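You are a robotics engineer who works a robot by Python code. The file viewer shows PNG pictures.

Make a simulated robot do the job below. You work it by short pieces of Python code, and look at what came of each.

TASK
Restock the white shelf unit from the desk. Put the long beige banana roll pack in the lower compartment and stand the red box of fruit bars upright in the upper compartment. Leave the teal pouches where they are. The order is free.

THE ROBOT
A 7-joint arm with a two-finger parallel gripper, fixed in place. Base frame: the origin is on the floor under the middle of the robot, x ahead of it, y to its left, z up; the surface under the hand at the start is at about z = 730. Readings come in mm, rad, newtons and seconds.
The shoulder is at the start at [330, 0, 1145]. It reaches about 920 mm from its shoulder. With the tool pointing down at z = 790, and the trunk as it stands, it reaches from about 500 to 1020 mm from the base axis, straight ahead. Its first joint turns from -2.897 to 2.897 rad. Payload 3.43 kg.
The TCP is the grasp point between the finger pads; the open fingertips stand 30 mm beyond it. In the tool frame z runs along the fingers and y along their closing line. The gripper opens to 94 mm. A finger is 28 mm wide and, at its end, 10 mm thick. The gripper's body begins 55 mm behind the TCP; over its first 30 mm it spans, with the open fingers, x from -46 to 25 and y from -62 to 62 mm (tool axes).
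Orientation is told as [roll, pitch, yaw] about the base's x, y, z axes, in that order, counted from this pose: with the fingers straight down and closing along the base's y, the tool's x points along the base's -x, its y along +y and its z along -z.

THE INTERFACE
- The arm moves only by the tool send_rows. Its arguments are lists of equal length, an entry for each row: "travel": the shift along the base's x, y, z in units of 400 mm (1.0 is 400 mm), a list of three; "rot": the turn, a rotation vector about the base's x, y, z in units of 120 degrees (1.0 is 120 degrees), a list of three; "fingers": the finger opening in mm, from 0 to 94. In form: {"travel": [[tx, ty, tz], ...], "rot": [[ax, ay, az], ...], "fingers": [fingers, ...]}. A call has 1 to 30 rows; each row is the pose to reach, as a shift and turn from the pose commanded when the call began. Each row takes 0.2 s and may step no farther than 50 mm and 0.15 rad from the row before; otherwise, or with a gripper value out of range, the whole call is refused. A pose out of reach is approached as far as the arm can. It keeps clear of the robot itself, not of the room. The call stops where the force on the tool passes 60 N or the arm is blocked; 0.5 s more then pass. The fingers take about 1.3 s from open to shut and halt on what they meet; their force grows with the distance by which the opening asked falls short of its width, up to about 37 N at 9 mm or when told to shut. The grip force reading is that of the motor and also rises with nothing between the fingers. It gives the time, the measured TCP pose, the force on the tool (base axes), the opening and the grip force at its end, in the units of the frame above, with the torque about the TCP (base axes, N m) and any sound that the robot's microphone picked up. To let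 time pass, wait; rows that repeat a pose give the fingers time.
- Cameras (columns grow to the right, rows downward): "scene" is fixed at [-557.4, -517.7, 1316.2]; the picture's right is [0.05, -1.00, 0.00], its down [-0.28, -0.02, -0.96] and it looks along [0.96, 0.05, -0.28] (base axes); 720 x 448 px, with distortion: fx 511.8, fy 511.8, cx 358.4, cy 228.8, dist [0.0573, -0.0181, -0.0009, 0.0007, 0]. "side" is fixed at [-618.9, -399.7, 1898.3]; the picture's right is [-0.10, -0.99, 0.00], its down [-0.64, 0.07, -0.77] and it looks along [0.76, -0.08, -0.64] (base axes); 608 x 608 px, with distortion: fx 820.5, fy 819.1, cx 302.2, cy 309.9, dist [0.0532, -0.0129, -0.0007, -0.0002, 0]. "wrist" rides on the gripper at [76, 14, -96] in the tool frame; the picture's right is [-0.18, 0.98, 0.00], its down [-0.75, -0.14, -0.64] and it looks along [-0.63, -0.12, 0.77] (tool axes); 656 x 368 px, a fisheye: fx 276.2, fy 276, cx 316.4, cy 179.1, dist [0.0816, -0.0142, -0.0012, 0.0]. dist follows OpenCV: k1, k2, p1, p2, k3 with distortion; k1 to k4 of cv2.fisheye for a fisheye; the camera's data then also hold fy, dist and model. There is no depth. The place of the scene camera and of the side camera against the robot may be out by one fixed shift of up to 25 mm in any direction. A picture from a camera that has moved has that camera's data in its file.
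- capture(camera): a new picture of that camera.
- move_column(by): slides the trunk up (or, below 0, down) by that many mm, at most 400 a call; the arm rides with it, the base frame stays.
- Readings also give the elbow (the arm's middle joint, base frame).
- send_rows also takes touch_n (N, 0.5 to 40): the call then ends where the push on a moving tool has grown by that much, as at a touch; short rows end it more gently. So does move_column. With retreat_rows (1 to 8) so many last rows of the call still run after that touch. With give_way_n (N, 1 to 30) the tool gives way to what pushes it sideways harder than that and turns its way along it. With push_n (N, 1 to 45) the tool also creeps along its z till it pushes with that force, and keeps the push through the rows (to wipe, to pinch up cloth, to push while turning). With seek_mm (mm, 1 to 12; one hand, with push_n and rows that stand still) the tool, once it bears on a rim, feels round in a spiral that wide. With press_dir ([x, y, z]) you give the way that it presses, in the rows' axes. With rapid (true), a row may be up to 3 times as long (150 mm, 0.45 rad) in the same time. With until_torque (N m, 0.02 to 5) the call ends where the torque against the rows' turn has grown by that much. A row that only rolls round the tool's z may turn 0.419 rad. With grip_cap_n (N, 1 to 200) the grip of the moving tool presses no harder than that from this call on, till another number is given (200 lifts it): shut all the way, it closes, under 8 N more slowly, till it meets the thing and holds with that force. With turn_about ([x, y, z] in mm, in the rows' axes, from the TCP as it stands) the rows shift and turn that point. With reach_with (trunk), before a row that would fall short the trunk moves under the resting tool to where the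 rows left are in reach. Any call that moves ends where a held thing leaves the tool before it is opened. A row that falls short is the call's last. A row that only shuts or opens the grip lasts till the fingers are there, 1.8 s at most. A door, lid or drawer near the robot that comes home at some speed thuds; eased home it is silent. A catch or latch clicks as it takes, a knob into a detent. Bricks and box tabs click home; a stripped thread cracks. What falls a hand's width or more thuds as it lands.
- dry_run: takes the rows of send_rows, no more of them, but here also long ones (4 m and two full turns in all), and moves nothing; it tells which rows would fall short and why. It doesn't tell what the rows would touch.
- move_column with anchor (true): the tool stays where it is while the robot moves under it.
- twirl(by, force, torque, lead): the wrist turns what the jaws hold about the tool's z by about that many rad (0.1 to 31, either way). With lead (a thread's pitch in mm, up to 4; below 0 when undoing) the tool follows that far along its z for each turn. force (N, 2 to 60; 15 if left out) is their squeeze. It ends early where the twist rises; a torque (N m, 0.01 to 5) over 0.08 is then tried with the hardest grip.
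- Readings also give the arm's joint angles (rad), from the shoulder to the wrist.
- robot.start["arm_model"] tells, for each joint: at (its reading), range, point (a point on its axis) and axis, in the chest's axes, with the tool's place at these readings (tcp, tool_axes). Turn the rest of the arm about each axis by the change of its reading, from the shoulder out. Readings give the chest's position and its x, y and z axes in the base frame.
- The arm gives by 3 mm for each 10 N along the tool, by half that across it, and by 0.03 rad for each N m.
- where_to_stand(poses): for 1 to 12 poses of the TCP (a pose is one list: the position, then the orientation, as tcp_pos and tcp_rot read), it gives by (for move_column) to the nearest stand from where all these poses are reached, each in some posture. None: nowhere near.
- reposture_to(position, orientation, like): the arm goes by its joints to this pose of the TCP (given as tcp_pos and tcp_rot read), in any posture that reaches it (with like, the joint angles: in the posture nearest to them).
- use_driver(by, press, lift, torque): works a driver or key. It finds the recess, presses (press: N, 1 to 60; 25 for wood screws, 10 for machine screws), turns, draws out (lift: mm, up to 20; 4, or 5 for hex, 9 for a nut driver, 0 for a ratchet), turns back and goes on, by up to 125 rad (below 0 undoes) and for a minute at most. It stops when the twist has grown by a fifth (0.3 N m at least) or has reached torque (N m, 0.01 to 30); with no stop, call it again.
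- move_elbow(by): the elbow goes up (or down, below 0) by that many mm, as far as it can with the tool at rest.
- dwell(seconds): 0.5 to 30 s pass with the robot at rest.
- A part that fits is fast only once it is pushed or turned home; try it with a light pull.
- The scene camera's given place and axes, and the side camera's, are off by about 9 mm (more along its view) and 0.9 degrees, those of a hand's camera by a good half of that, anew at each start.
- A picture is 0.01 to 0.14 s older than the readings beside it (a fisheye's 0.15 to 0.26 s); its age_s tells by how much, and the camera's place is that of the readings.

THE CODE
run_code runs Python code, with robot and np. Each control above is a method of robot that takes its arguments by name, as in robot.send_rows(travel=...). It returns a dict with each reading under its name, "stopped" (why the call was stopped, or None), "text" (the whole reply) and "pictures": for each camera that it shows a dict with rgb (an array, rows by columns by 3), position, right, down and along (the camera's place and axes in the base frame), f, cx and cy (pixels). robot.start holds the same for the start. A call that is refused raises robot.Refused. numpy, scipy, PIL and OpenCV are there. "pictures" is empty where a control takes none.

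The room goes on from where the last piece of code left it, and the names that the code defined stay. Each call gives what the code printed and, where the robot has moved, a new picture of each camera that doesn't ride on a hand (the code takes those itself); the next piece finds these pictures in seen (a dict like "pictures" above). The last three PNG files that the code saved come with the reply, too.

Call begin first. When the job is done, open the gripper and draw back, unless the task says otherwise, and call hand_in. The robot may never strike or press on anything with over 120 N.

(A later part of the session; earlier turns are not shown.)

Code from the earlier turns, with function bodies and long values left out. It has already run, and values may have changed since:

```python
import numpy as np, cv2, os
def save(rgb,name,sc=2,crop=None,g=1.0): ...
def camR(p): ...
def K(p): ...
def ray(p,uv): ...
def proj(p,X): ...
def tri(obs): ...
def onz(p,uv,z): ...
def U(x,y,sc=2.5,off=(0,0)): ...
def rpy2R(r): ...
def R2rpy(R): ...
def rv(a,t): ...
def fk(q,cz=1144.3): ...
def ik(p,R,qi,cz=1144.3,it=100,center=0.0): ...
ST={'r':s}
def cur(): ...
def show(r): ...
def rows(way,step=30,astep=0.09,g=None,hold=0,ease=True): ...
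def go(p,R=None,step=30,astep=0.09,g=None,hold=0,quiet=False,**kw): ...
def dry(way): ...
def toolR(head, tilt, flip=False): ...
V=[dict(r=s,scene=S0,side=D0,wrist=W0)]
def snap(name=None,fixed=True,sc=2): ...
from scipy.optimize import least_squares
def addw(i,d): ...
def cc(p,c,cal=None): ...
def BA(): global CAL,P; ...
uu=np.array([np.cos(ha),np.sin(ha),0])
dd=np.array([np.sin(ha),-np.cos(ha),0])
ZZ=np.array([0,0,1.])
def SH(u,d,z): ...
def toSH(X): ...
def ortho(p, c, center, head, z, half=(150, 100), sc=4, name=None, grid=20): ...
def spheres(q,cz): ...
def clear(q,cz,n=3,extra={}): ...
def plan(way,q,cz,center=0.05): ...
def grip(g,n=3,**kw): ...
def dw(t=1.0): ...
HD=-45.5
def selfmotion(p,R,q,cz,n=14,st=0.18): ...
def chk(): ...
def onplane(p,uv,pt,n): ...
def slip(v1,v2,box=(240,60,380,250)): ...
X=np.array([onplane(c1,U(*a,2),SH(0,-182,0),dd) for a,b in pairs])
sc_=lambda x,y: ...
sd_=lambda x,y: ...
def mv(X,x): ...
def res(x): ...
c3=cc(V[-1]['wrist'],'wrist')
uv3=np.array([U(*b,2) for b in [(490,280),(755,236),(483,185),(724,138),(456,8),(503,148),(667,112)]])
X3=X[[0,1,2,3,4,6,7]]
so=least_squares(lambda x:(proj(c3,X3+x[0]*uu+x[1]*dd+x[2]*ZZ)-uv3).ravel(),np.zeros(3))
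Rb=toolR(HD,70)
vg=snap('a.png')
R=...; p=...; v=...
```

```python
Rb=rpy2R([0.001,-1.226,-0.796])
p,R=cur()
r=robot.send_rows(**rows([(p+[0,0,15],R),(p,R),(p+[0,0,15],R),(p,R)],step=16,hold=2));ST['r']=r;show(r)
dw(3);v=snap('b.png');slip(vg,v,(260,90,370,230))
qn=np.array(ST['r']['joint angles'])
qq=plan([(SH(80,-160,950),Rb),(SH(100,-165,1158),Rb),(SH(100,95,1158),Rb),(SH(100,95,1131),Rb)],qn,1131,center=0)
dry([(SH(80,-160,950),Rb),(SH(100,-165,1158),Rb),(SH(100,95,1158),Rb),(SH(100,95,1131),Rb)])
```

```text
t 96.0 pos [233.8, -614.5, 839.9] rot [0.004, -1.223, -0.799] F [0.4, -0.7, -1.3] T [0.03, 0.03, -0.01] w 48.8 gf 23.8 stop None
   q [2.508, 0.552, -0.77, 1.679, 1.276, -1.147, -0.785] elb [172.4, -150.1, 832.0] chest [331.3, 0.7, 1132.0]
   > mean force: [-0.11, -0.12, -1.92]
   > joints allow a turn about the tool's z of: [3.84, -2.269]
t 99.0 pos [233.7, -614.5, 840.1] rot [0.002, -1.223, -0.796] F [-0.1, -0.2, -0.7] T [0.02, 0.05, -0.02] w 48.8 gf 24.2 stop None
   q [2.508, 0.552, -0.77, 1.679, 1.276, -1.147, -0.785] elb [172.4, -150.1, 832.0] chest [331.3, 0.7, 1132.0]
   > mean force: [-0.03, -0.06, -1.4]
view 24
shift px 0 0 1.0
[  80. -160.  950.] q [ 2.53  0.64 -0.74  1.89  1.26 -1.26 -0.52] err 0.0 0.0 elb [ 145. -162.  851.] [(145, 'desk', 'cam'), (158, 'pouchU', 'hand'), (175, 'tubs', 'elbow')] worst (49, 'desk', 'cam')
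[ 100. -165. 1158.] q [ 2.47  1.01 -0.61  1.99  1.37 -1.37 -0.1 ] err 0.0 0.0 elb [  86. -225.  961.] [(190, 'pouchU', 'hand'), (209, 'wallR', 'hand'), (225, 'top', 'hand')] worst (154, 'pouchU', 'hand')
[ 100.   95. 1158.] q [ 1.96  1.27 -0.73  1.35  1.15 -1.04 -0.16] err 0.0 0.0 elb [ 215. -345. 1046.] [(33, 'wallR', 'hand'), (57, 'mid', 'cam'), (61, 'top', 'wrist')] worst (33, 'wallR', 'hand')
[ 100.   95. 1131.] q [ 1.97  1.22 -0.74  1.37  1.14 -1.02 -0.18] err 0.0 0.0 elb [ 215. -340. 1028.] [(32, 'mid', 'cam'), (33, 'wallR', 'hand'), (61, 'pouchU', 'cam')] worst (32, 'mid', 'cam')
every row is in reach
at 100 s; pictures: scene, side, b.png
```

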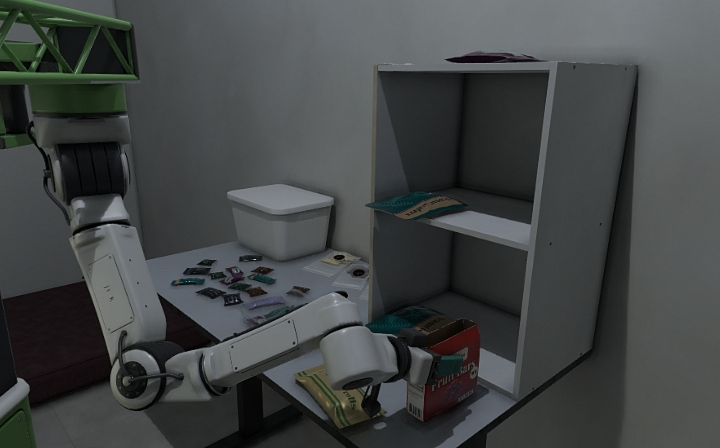

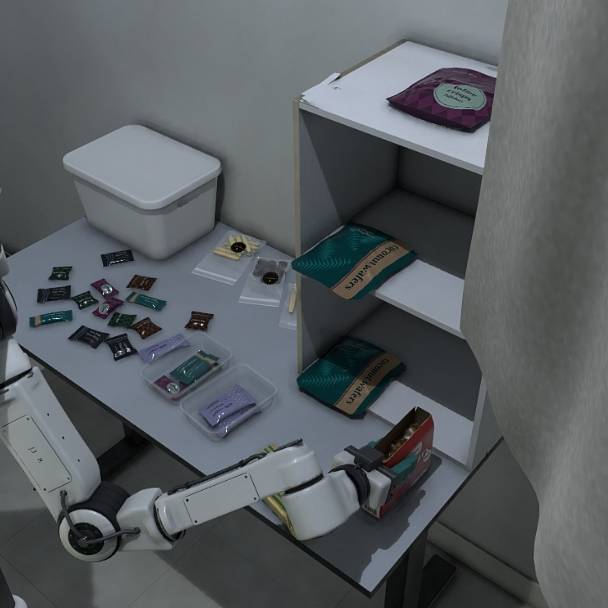

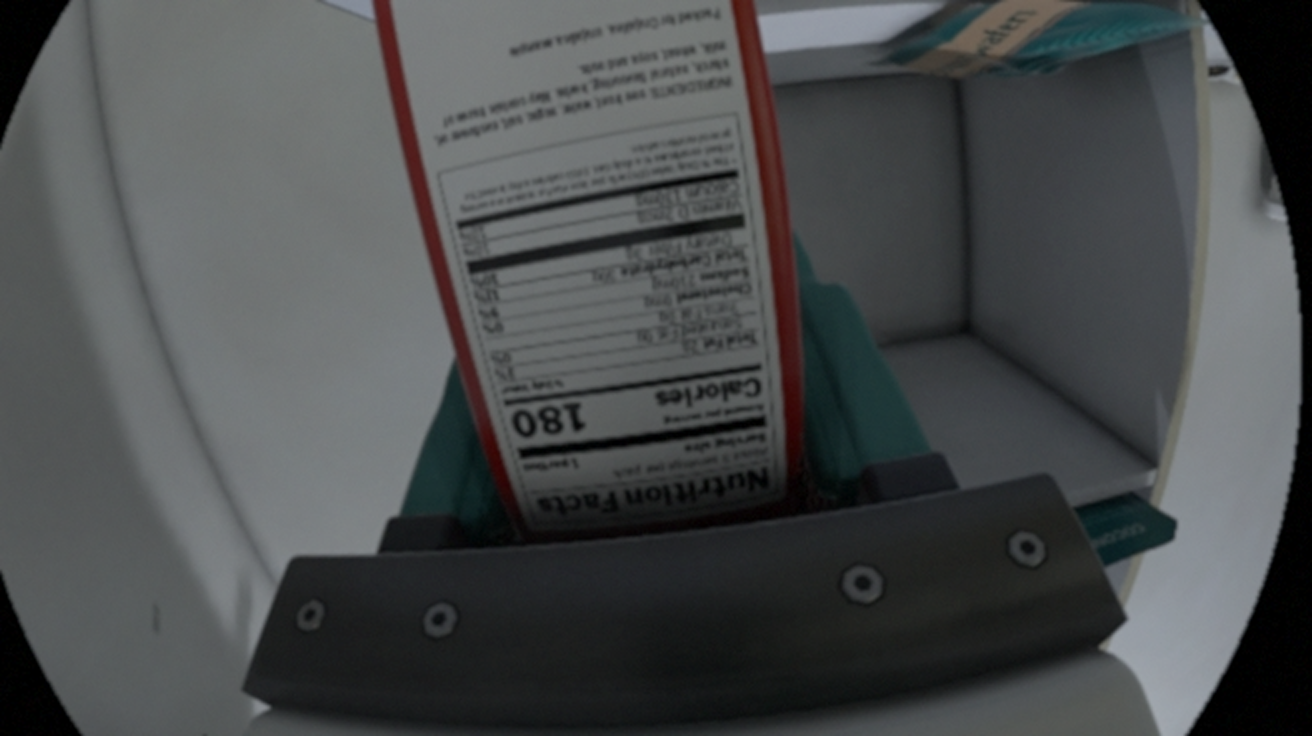

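```python
go(SH(80,-158,950),Rb,step=12);chk();v=snap('a.png',fixed=False);slip(vg,v,(260,90,370,230))
go(SH(103,-160,1158),Rb,step=14,hold=2);chk();v=snap('a.png');slip(vg,v,(260,90,370,230))
save(v['scene']['rgb'],'c.png',4,crop=(300,50,600,280),g=0.7)
```

```text
t 101.9 pos [236.5, -597.5, 951.8] rot [0.002, -1.223, -0.796] F [0.3, 0.2, -1.5] T [0.04, 0.05, 0.01] w 48.8 gf 24.2 stop None
   q [2.529, 0.651, -0.749, 1.892, 1.258, -1.25, -0.51] elb [143.1, -164.0, 854.4] chest [331.3, 0.7, 1132.2]
   > joints allow a turn about the tool's z of: [3.491, -2.443]
   shelf coords [  80.6 -158.4  951.8] [(148, 'desk', 'cam'), (155, 'pouchU', 'hand'), (176, 'tubs', 'elbow')]
view 25
shift px 0 0 1.0
t 105.9 pos [250.1, -580.8, 1156.2] rot [0.005, -1.233, -0.8] F [-0.3, 0.3, -1.4] T [0.04, 0.06, -0.01] w 48.8 gf 23.9 stop None
   q [2.461, 1.011, -0.62, 1.993, 1.361, -1.358, -0.099] elb [88.6, -225.2, 961.9] chest [331.3, 0.7, 1131.5]
   > mean force: [-0.15, 0.06, -1.52]
   > joints allow a turn about the tool's z of: [3.142, -2.793]
   shelf coords [ 102.1 -160.8 1156.2] [(184, 'pouchU', 'hand'), (204, 'wallR', 'hand'), (220, 'top', 'hand')]
view 26
shift px 0 0 1.0
at 106 s; pictures: scene, side, a.png, c.png
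```

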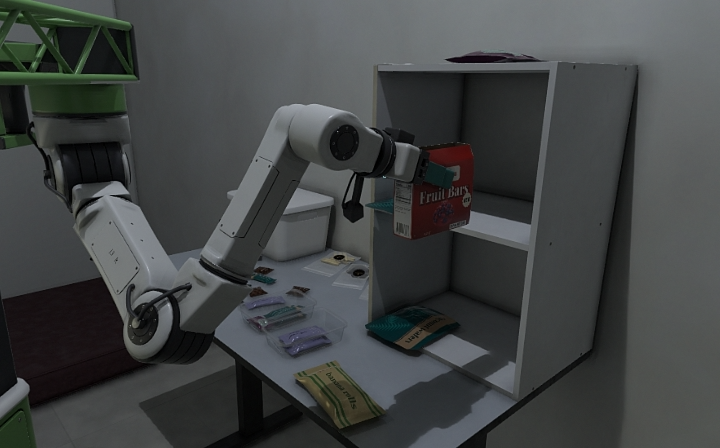

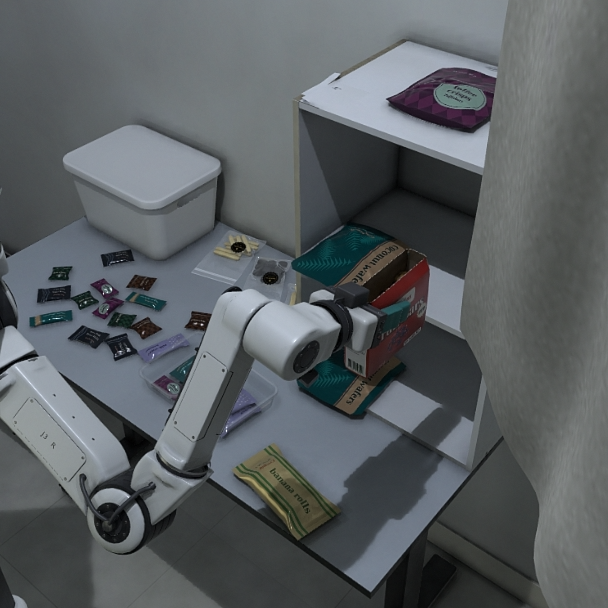

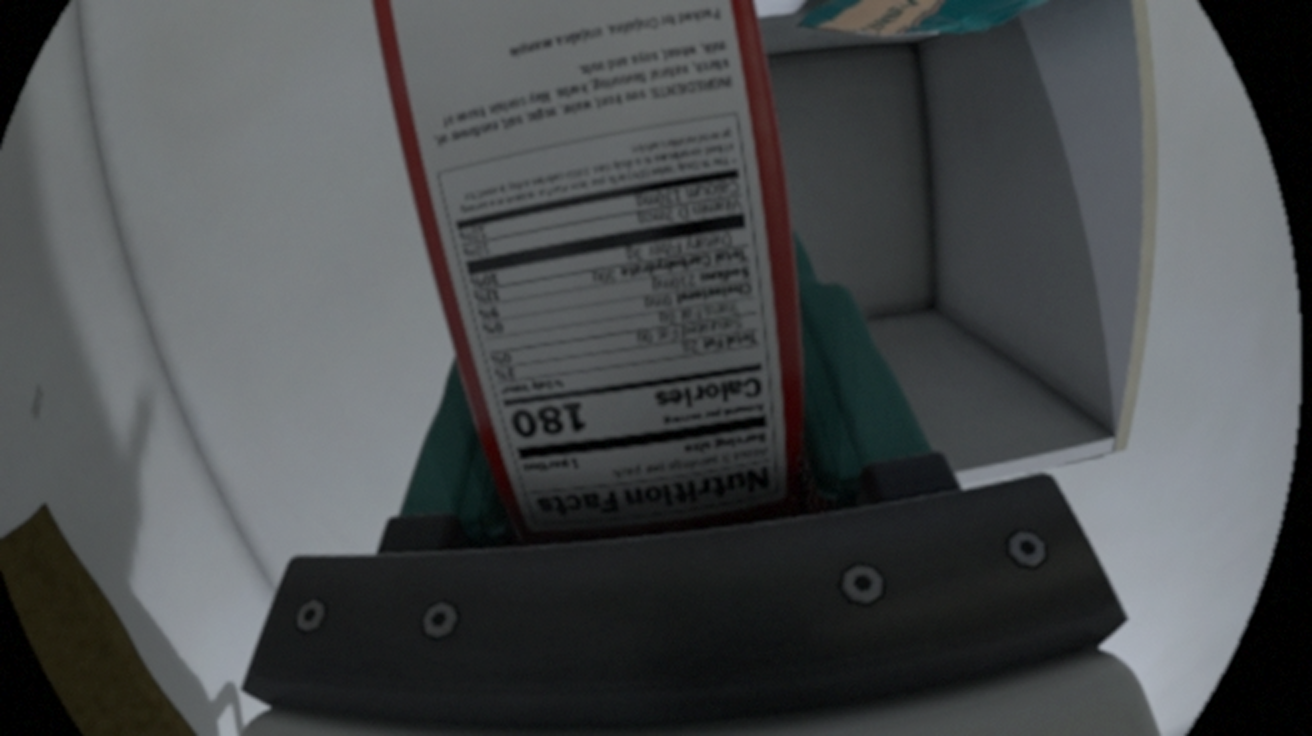

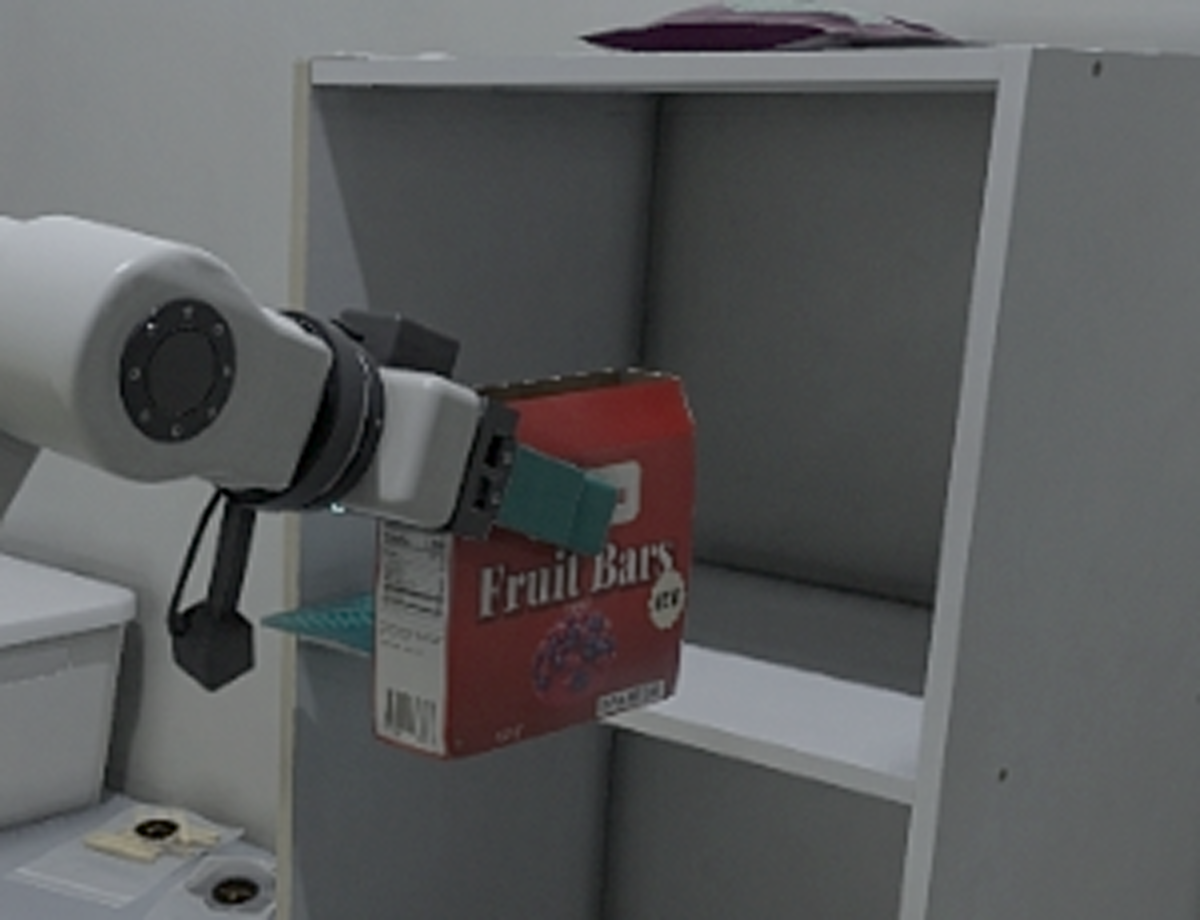

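```python
r=go(SH(104,-30,1156),Rb,step=10,touch_n=5);chk()
if not r['stopped']:
    r=go(SH(104,90,1153),Rb,step=10,hold=2,touch_n=5);chk()
v=snap('a.png');slip(vg,v,(260,90,370,230))
save(v['scene']['rgb'],'c.png',4,crop=(300,50,600,280),g=0.7)
```

```text
t 112.0 pos [343.3, -672.9, 1156.9] rot [-0.012, -1.225, -0.782] F [-0.7, 0.1, -0.8] T [0.02, 0.03, 0.0] w 48.8 gf 23.9 stop None
   q [2.21, 1.112, -0.688, 1.751, 1.19, -1.215, -0.087] elb [140.0, -290.2, 996.9] chest [329.8, -0.7, 1130.4]
   > joints allow a turn about the tool's z of: [4.712, -2.967]
   shelf coords [ 104.   -29.8 1156.9] [(83, 'wallR', 'hand'), (97, 'pouchU', 'hand'), (113, 'top', 'hand')]
t 117.4 pos [428.0, -758.3, 1152.5] rot [0.0, -1.225, -0.797] F [-0.4, 0.3, -1.3] T [0.0, 0.01, 0.0] w 48.8 gf 23.8 stop None
   q [1.974, 1.241, -0.731, 1.395, 1.131, -1.045, -0.141] elb [208.7, -341.0, 1039.2] chest [331.0, -0.4, 1132.5]
   > mean force: [-0.18, 0.06, -2.01]
   > joints allow a turn about the tool's z of: [4.363, -2.967]
   shelf coords [ 104.5   90.5 1152.5] [(39, 'wallR', 'hand'), (55, 'mid', 'cam'), (61, 'pouchU', 'cam')]
view 27
shift px 0 0 1.0
at 118 s; pictures: scene, side, a.png, c.png
```

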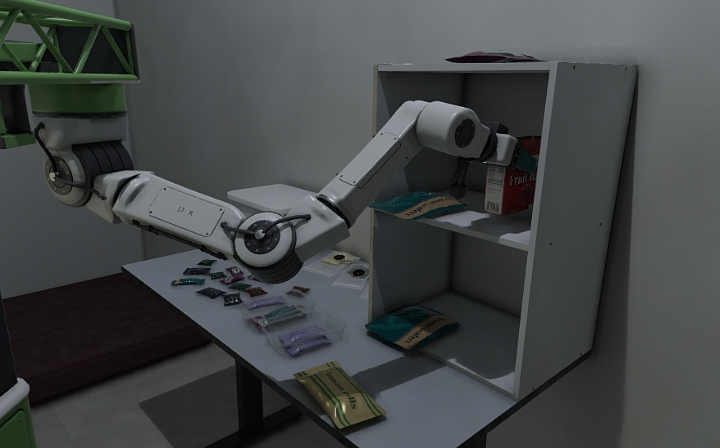

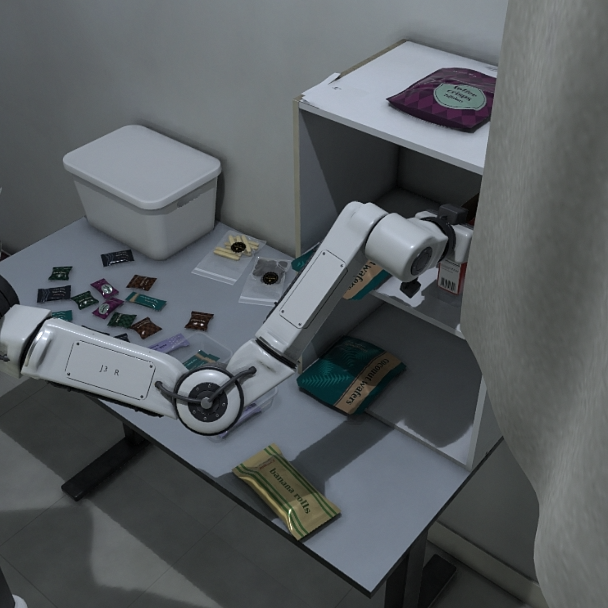

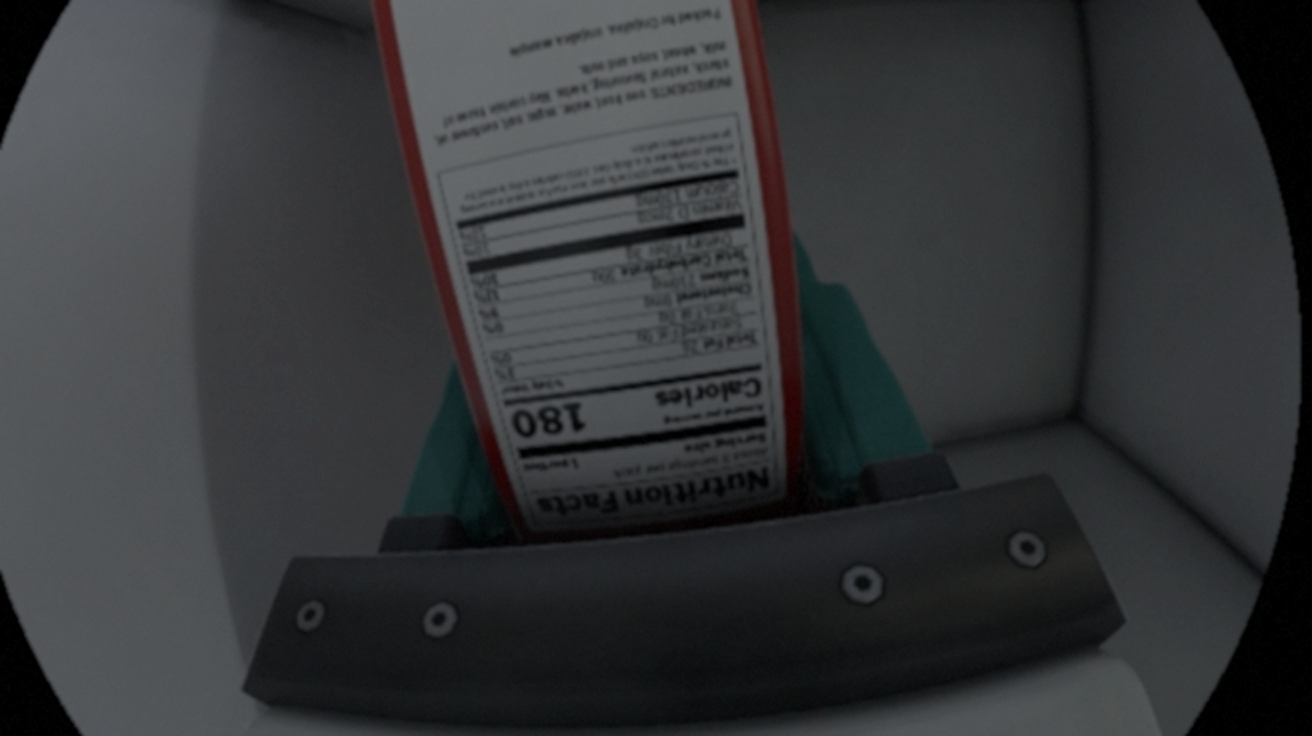

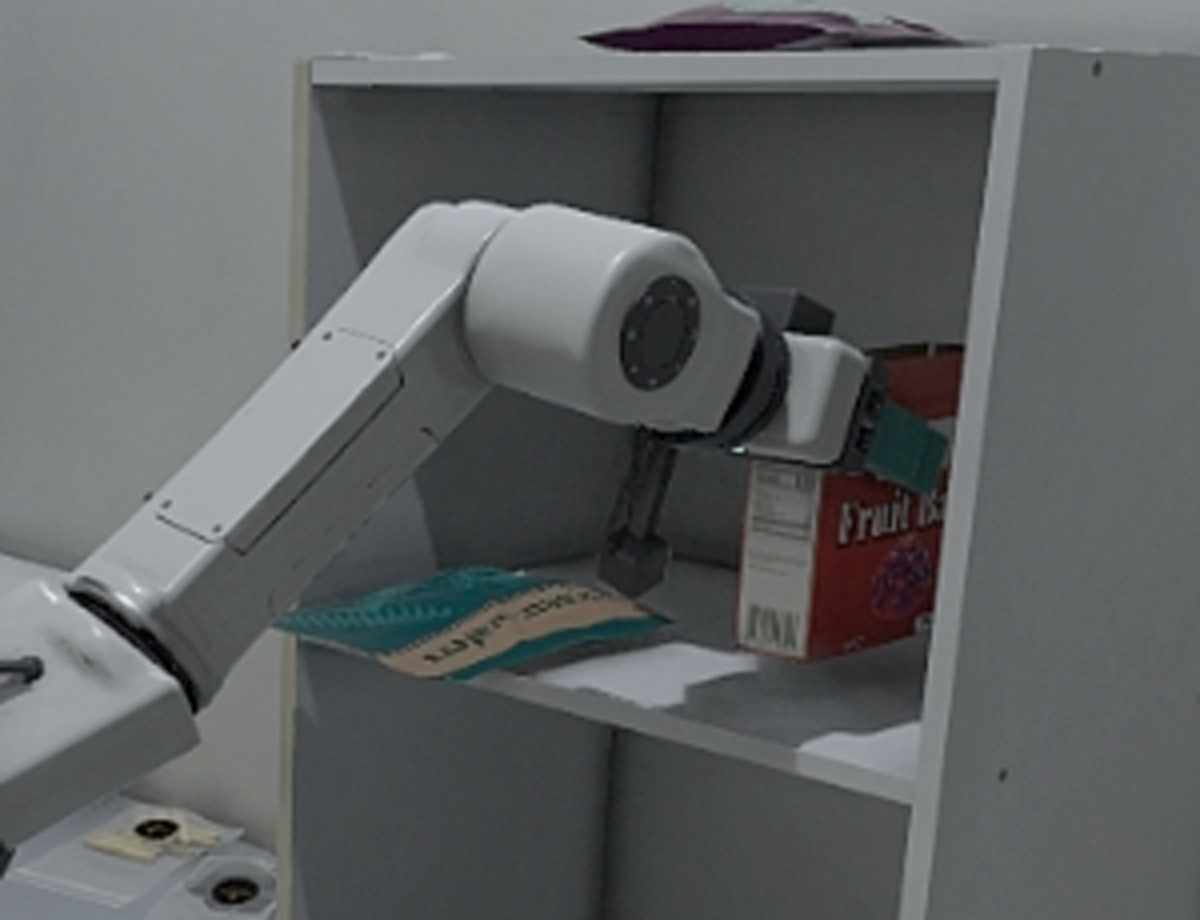

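```python
r=go(SH(104,90,1141),Rb,step=3,touch_n=3)
if not r['stopped']: r=go(SH(104,90,1122),Rb,step=1.0,touch_n=2.5)
dw(1);chk();v=snap('a.png');slip(vg,v,(260,90,370,230))
save(v['scene']['rgb'],'c.png',5,crop=(400,100,600,270),g=0.7)
```

```text
t 119.1 pos [427.5, -758.1, 1140.4] rot [0.0, -1.225, -0.797] F [-0.5, 1.1, -1.6] T [0.02, 0.04, 0.03] w 48.8 gf 23.6 stop None
   q [1.976, 1.218, -0.733, 1.398, 1.124, -1.035, -0.154] elb [212.8, -337.3, 1027.6] chest [331.0, -0.4, 1132.5]
   > joints allow a turn about the tool's z of: [4.363, -2.967]
t 122.7 pos [426.4, -758.1, 1129.4] rot [0.0, -1.225, -0.797] F [0.7, -1.2, -1.5] T [0.0, 0.03, 0.01] w 48.8 gf 24.0 stop stopped in row 15: the force on the tool changed by as much as was asked; the commanded pose now lies on the row's line, as far along as the tool got
   q [1.977, 1.194, -0.735, 1.408, 1.114, -1.03, -0.161] elb [213.3, -337.6, 1026.0] chest [331.0, -0.4, 1132.5]
   > joints allow a turn about the tool's z of: [4.363, -2.967]
   > stopped in row 15: the force on the tool changed by as much as was asked; the commanded pose now lies on the row's line, as far along as the tool got
t 123.7 pos [426.4, -758.1, 1129.7] rot [0.001, -1.225, -0.795] F [0.6, 0.4, -2.5] T [0.03, 0.0, -0.04] w 48.8 gf 24.3 stop None
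   q [1.977, 1.196, -0.735, 1.408, 1.114, -1.03, -0.161] elb [213.3, -337.6, 1026.0] chest [331.0, -0.4, 1132.5]
   > mean force: [0.26, 0.08, -2.03]
   shelf coords [ 103.5   89.3 1129.7] [(34, 'mid', 'cam'), (39, 'wallR', 'hand'), (55, 'pouchU', 'cam')]
view 28
shift px 0 0 0.99
at 124 s; pictures: scene, side, a.png, c.png
```

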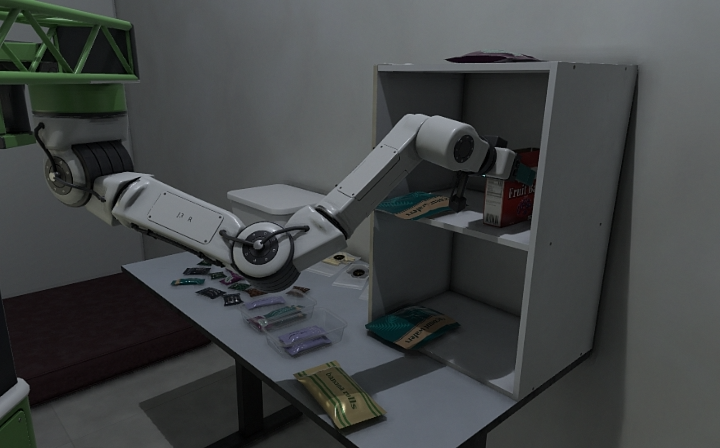

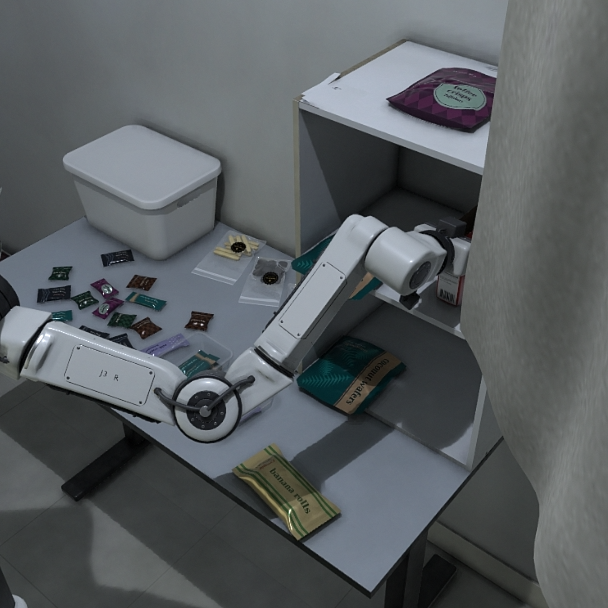

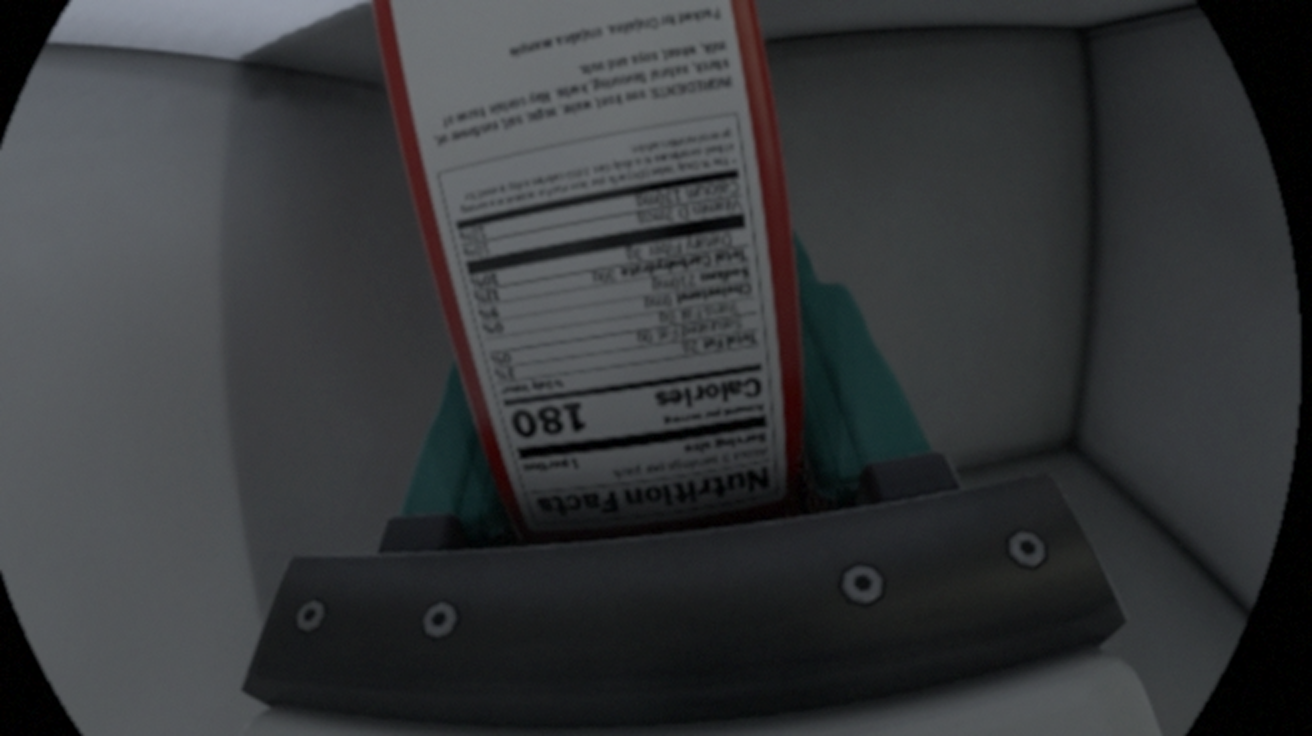

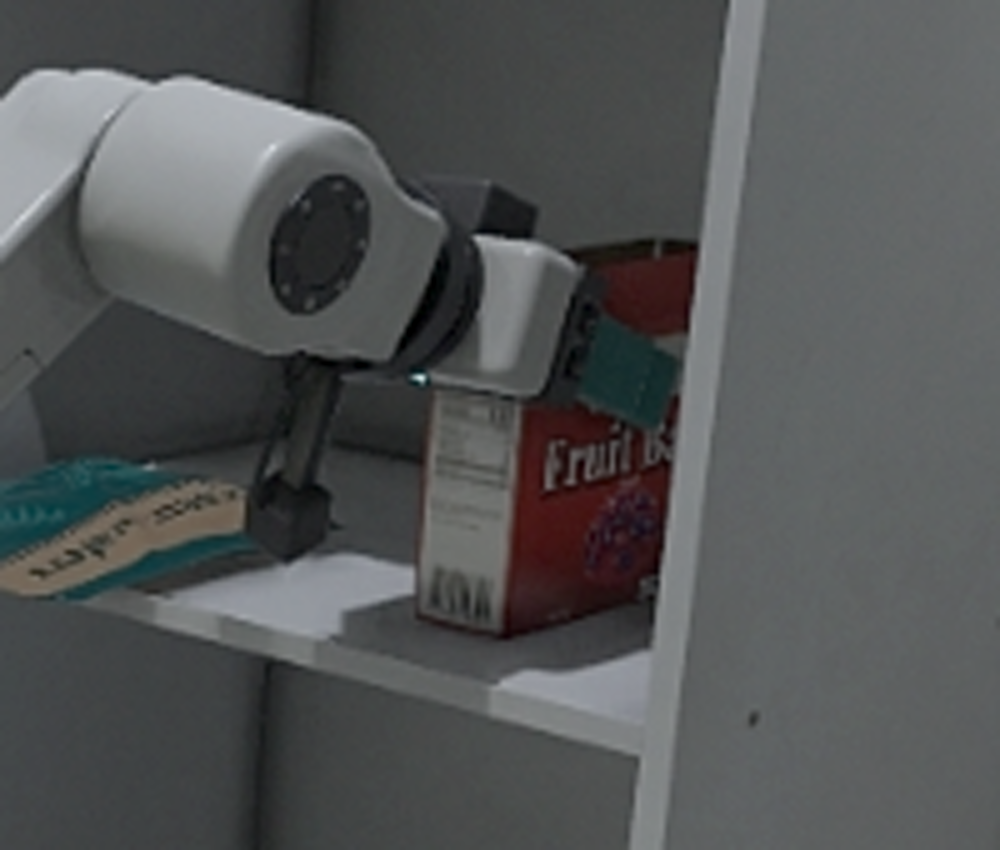

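```python
import re
def mf(r): return np.array(eval(re.search(r'mean force: (\[.*?\])',r['text']).group(1)))
ok=False
for i in range(5):
    p,R=cur();go(p+[0,0,-0.7],R,step=1,hold=1,quiet=True);r=robot.dwell(seconds=1);ST['r']=r;f=mf(r);print(r['tcp_pos'],f)
    if f[2]>-0.5: ok=True;break
if ok:
    grip(54,2);grip(76,2);v=snap('a.png');slip(vg,v,(260,90,370,230))
    go(SH(104,0,1140),Rb,step=8,touch_n=4);chk()
    go(SH(104,-150,1160),Rb,step=15,hold=1);chk();v=snap('b.png')
    save(v['scene']['rgb'],'c.png',4,crop=(300,50,600,280),g=0.7)
```

```text
[426.4, -758.3, 1129.3] [-0.22 -0.01 -0.28]
t 126.6 pos [426.6, -758.5, 1128.9] rot [0.0, -1.226, -0.798] F [0.1, -0.4, 0.0] T [0.02, 0.0, 0.01] w 53.7 gf 0.2 stop None
   q [1.976, 1.194, -0.735, 1.407, 1.114, -1.028, -0.162] elb [213.3, -336.5, 1019.6] chest [331.0, -0.4, 1132.5]
   > mean force: [0.3, -0.2, -0.04]
   > joints allow a turn about the tool's z of: [4.363, -2.967]
t 127.8 pos [429.0, -758.3, 1127.7] rot [0.0, -1.226, -0.798] F [0.9, -0.4, 0.9] T [0.01, 0.01, 0.02] w 75.6 gf 0.1 stop None
   q [1.976, 1.194, -0.735, 1.405, 1.114, -1.028, -0.164] elb [213.3, -336.5, 1019.6] chest [331.0, -0.4, 1132.5]
   > mean force: [-0.11, 0.21, 0.04]
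   > joints allow a turn about the tool's z of: [4.363, -2.967]
view 29
shift px 1 3 0.98
t 132.6 pos [363.3, -693.8, 1141.5] rot [-0.001, -1.225, -0.795] F [-0.6, 0.5, -0.1] T [0.02, -0.04, 0.01] w 75.6 gf 0.0 stop None
   q [2.159, 1.101, -0.702, 1.689, 1.15, -1.171, -0.108] elb [161.2, -297.9, 992.8] chest [330.9, -0.3, 1132.6]
   > joints allow a turn about the tool's z of: [3.316, -2.967]
   shelf coords [ 103.6   -0.8 1141.5] [(61, 'wallR', 'hand'), (79, 'pouchU', 'hand'), (112, 'top', 'hand')]
t 135.1 pos [257.6, -585.4, 1158.2] rot [0.0, -1.227, -0.794] F [-0.3, 0.1, 0.2] T [0.01, 0.01, 0.0] w 75.6 gf 0.0 stop None
   q [2.421, 1.009, -0.595, 1.981, 1.339, -1.379, -0.098] elb [96.0, -233.2, 962.2] chest [330.9, -0.3, 1132.1]
   > joints allow a turn about the tool's z of: [3.142, -2.967]
   shelf coords [ 104.2 -152.2 1158.2] [(177, 'pouchU', 'hand'), (196, 'wallR', 'hand'), (210, 'top', 'hand')]
view 30
at 136 s; pictures: scene, side, a.png, b.png, c.png
```

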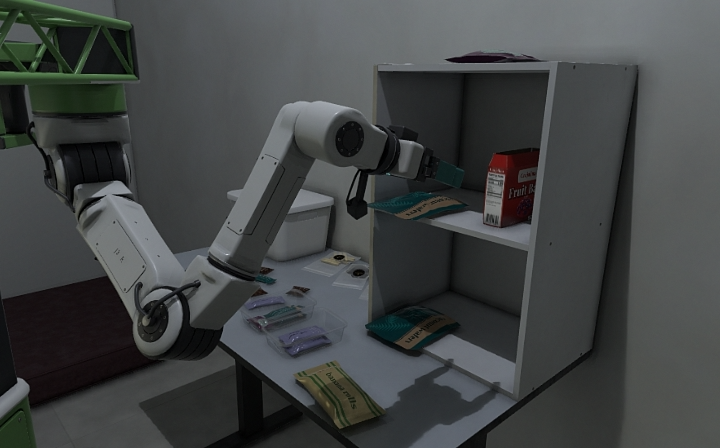

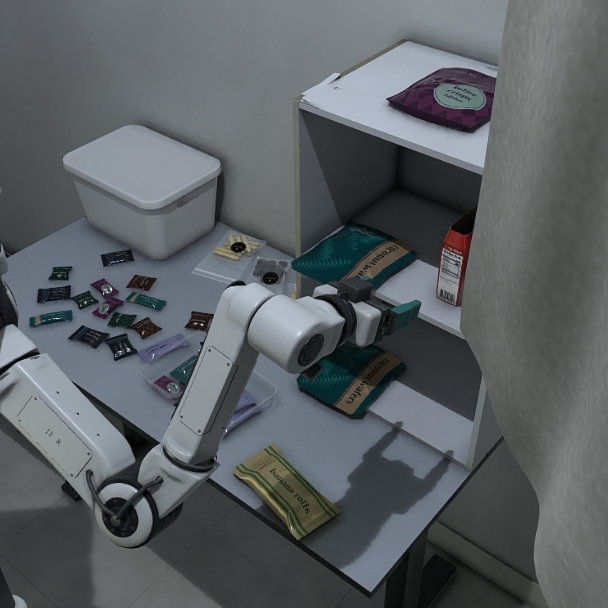

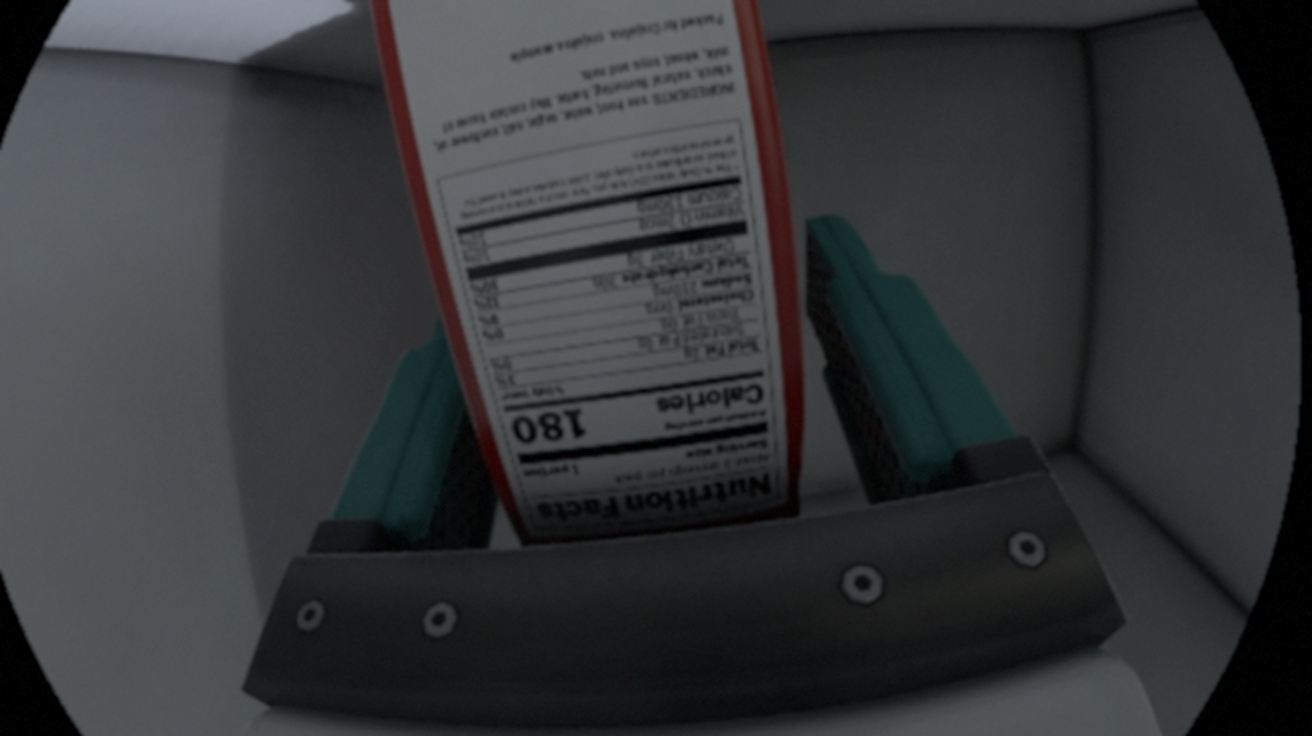

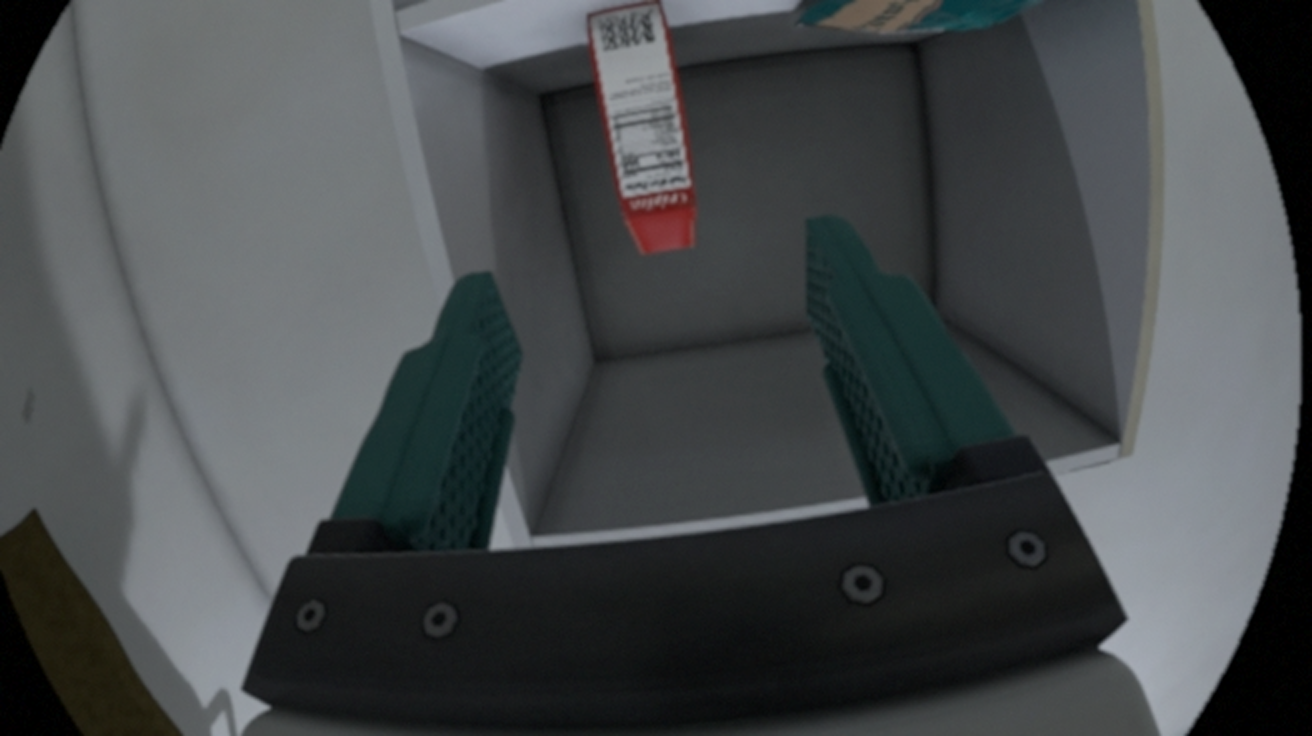

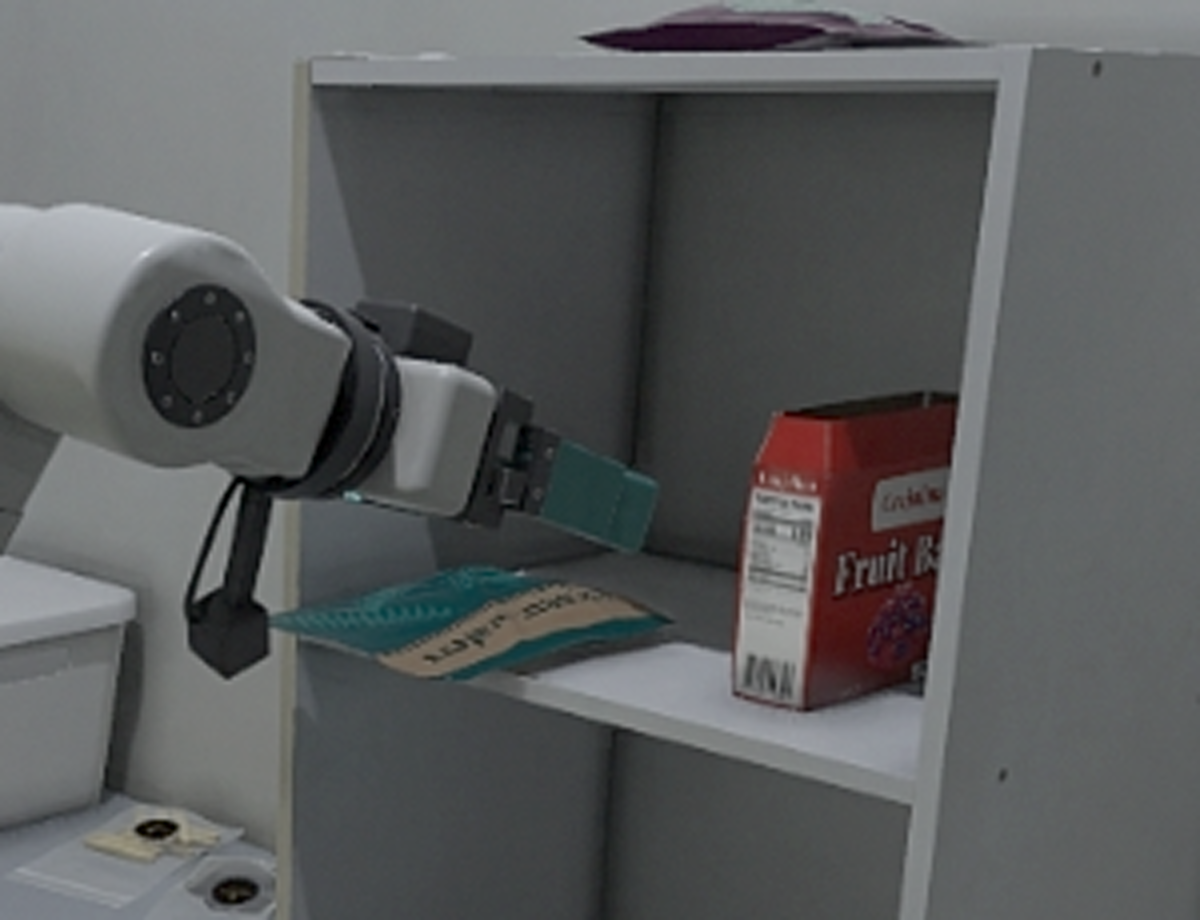

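```python
PH=33.0;h=np.array([np.cos(np.radians(PH)),np.sin(np.radians(PH)),0]);hn=np.array([-h[1],h[0],0]);PC=np.array([266,-444.5,0])
Rp=toolR(PH,46);Rq=toolR(HD,46)
qn=np.array(ST['r']['joint angles'])
way=[(SH(150,-220,1050),toolR(-20,40)),(PC-11*h+900*ZZ,Rp),(PC-11*h+765*ZZ,Rp),(PC-11*h+830*ZZ,Rp),(SH(105,-160,830),Rq),(SH(105,0,800),Rq),(SH(105,110,797),Rq),(SH(105,110,782),Rq)]
for cz in (1132,1050):
    qq=plan(way,qn,cz,center=0);print()
selfmotion(SH(105,110,790),Rq,qq,1132)
dry(way)
```

```text
[ 150. -220. 1050.] q [ 2.55  1.06 -0.75  1.96  1.64 -1.84 -0.4 ] err 0.0 0.0 elb [  65. -210.  976.] [(179, 'pouchU', 'hand'), (219, 'mid', 'hand'), (221, 'wallR', 'hand')] worst (179, 'pouchU', 'hand')
[ 198. -249.  900.] q [ 2.58  1.03 -1.09  1.68  1.92 -2.01 -1.33] err 0.0 0.0 elb [  72. -203.  957.] [(147, 'pouchU', 'hand'), (152, 'desk', 'cam'), (194, 'mid', 'hand')] worst (145, 'pouchU', 'hand')
[ 198. -249.  765.] q [ 2.58  0.88 -1.23  1.52  1.67 -1.93 -1.6 ] err 0.0 0.0 elb [ 102. -188.  905.] [(17, 'desk', 'cam'), (142, 'pouchL', 'hand'), (187, 'tubs', 'hand')] worst (17, 'desk', 'cam')
[ 198. -249.  830.] q [ 2.59  0.94 -1.17  1.62  1.78 -1.98 -1.46] err 0.0 0.0 elb [  87. -193.  926.] [(82, 'desk', 'cam'), (170, 'pouchL', 'hand'), (180, 'pouchU', 'hand')] worst (25, 'desk', 'cam')
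[ 105. -160.  830.] q [ 2.65  0.71 -1.14  1.85  1.05 -1.31 -0.39] err 0.0 0.0 elb [ 124. -150.  861.] [(82, 'desk', 'cam'), (160, 'pouchL', 'hand'), (173, 'pouchU', 'hand')] worst (82, 'desk', 'cam')
[105.   0. 800.] q [ 2.21  0.87 -1.1   1.41  1.01 -1.04 -0.32] err 0.0 0.0 elb [ 183. -256.  905.] [(45, 'wallR', 'hand'), (52, 'desk', 'cam'), (55, 'pouchL', 'hand')] worst (45, 'wallR', 'hand')
[105. 110. 797.] q [ 1.85  1.07 -1.04  0.9   1.16 -0.86 -0.42] err 0.0 0.0 elb [ 271. -331.  969.] [(7, 'mid', 'wrist'), (28, 'pouchU', 'wrist'), (36, 'bot', 'cam')] worst (7, 'mid', 'wrist')
[105. 110. 782.] q [ 1.83  1.06 -1.04  0.85  1.18 -0.83 -0.46] err 0.0 0.0 elb [ 277. -331.  967.] [(19, 'mid', 'wrist'), (22, 'bot', 'cam'), (34, 'desk', 'cam')] worst (8, 'mid', 'wrist')

[ 150. -220. 1050.] q [ 2.51  1.24 -0.66  1.88  1.76 -1.87 -0.31] err 0.0 0.0 elb [  55. -233.  956.] [(179, 'pouchU', 'hand'), (219, 'mid', 'hand'), (221, 'wallR', 'hand')] worst (153, 'pouchU', 'hand')
[ 198. -249.  900.] q [ 2.57  1.18 -1.03  1.7   2.1  -2.01 -1.21] err 0.0 0.0 elb [  54. -217.  926.] [(147, 'pouchU', 'hand'), (152, 'desk', 'cam'), (194, 'mid', 'hand')] worst (145, 'pouchU', 'hand')
[ 198. -249.  765.] q [ 2.6   0.98 -1.18  1.64  1.83 -1.96 -1.43] err 0.0 0.0 elb [  78. -195.  857.] [(17, 'desk', 'cam'), (142, 'pouchL', 'hand'), (187, 'tubs', 'hand')] worst (17, 'desk', 'cam')
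[ 198. -249.  830.] q [ 2.59  1.07 -1.1   1.69  1.96 -1.99 -1.32] err 0.0 0.0 elb [  65. -205.  886.] [(82, 'desk', 'cam'), (170, 'pouchL', 'hand'), (180, 'pouchU', 'hand')] worst (25, 'desk', 'cam')
[ 105. -160.  830.] q [ 2.67  0.9  -1.16  1.94  1.17 -1.33 -0.22] err 0.0 0.0 elb [  80. -168.  831.] [(82, 'desk', 'cam'), (160, 'pouchL', 'hand'), (173, 'pouchU', 'hand')] worst (82, 'desk', 'cam')
[105.   0. 800.] q [ 2.26  1.01 -1.15  1.53  1.08 -1.11 -0.17] err 0.0 0.0 elb [ 154. -271.  864.] [(45, 'wallR', 'hand'), (52, 'desk', 'cam'), (55, 'pouchL', 'hand')] worst (45, 'wallR', 'hand')
[105. 110. 797.] q [ 1.93  1.16 -1.1   1.07  1.16 -0.96 -0.26] err 0.0 0.0 elb [ 242. -337.  916.] [(16, 'mid', 'wrist'), (32, 'pouchU', 'wrist'), (36, 'bot', 'cam')] worst (16, 'mid', 'wrist')
[105. 110. 782.] q [ 1.92  1.14 -1.11  1.05  1.16 -0.93 -0.28] err 0.0 0.0 elb [ 245. -336.  911.] [(22, 'bot', 'cam'), (29, 'mid', 'wrist'), (34, 'desk', 'cam')] worst (17, 'mid', 'wrist')

[ 1.72  1.54 -2.3   0.68  2.84 -0.44 -0.9 ] [ 303. -371. 1095.] [(-7, 'mid', 'wrist'), (-7, 'pouchU', 'fore'), (30, 'bot', 'cam')]
[ 1.78  1.51 -2.17  0.76  2.56 -0.41 -0.75] [ 286. -369. 1090.] [(-2, 'mid', 'wrist'), (-2, 'pouchU', 'fore'), (30, 'bot', 'cam')]
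[ 1.83  1.48 -2.04  0.82  2.28 -0.41 -0.58] [ 270. -365. 1080.] [(5, 'mid', 'wrist'), (7, 'pouchU', 'fore'), (30, 'bot', 'cam')]
[ 1.87  1.42 -1.9   0.87  2.   -0.45 -0.44] [ 256. -359. 1063.] [(12, 'mid', 'wrist'), (19, 'pouchU', 'fore'), (30, 'bot', 'cam')]
[ 1.91  1.33 -1.72  0.9   1.73 -0.53 -0.36] [ 247. -352. 1038.] [(16, 'mid', 'wrist'), (28, 'pouchU', 'fore'), (30, 'bot', 'cam')]
[ 1.91  1.23 -1.49  0.9   1.5  -0.64 -0.35] [ 249. -343. 1010.] [(17, 'mid', 'wrist'), (30, 'bot', 'cam'), (33, 'pouchU', 'fore')]
[ 1.88  1.13 -1.24  0.89  1.3  -0.76 -0.39] [ 260. -335.  984.] [(15, 'mid', 'wrist'), (30, 'bot', 'cam'), (35, 'pouchU', 'wrist')]
[ 1.82  1.05 -0.98  0.87  1.12 -0.87 -0.45] [ 279. -330.  964.] [(12, 'mid', 'wrist'), (30, 'bot', 'cam'), (33, 'pouchU', 'wrist')]
[ 1.74  0.99 -0.71  0.84  0.95 -0.96 -0.53] [ 302. -326.  952.] [(8, 'mid', 'wrist'), (30, 'bot', 'cam'), (31, 'pouchU', 'wrist')]
[ 1.63  0.96 -0.43  0.81  0.79 -1.03 -0.62] [ 326. -325.  947.] [(3, 'mid', 'wrist'), (30, 'bot', 'cam'), (30, 'pouchU', 'wrist')]
[ 1.53  0.96 -0.15  0.77  0.63 -1.08 -0.72] [ 350. -326.  950.] [(-1, 'mid', 'wrist'), (29, 'pouchU', 'wrist'), (30, 'bot', 'cam')]
[ 1.43  0.99  0.13  0.72  0.45 -1.11 -0.82] [ 372. -329.  959.] [(-4, 'mid', 'wrist'), (26, 'pouchU', 'fore'), (30, 'bot', 'cam')]
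[ 1.36  1.04  0.4   0.67  0.27 -1.12 -0.92] [ 389. -334.  974.] [(-7, 'mid', 'wrist'), (21, 'pouchU', 'fore'), (30, 'bot', 'cam')]
[ 1.3   1.11  0.66  0.61  0.08 -1.11 -1.02] [ 400. -340.  992.] [(-10, 'mid', 'wrist'), (13, 'pouchU', 'fore'), (30, 'bot', 'cam')]
every row is in reach
at 136 s; pictures: scene, side
```

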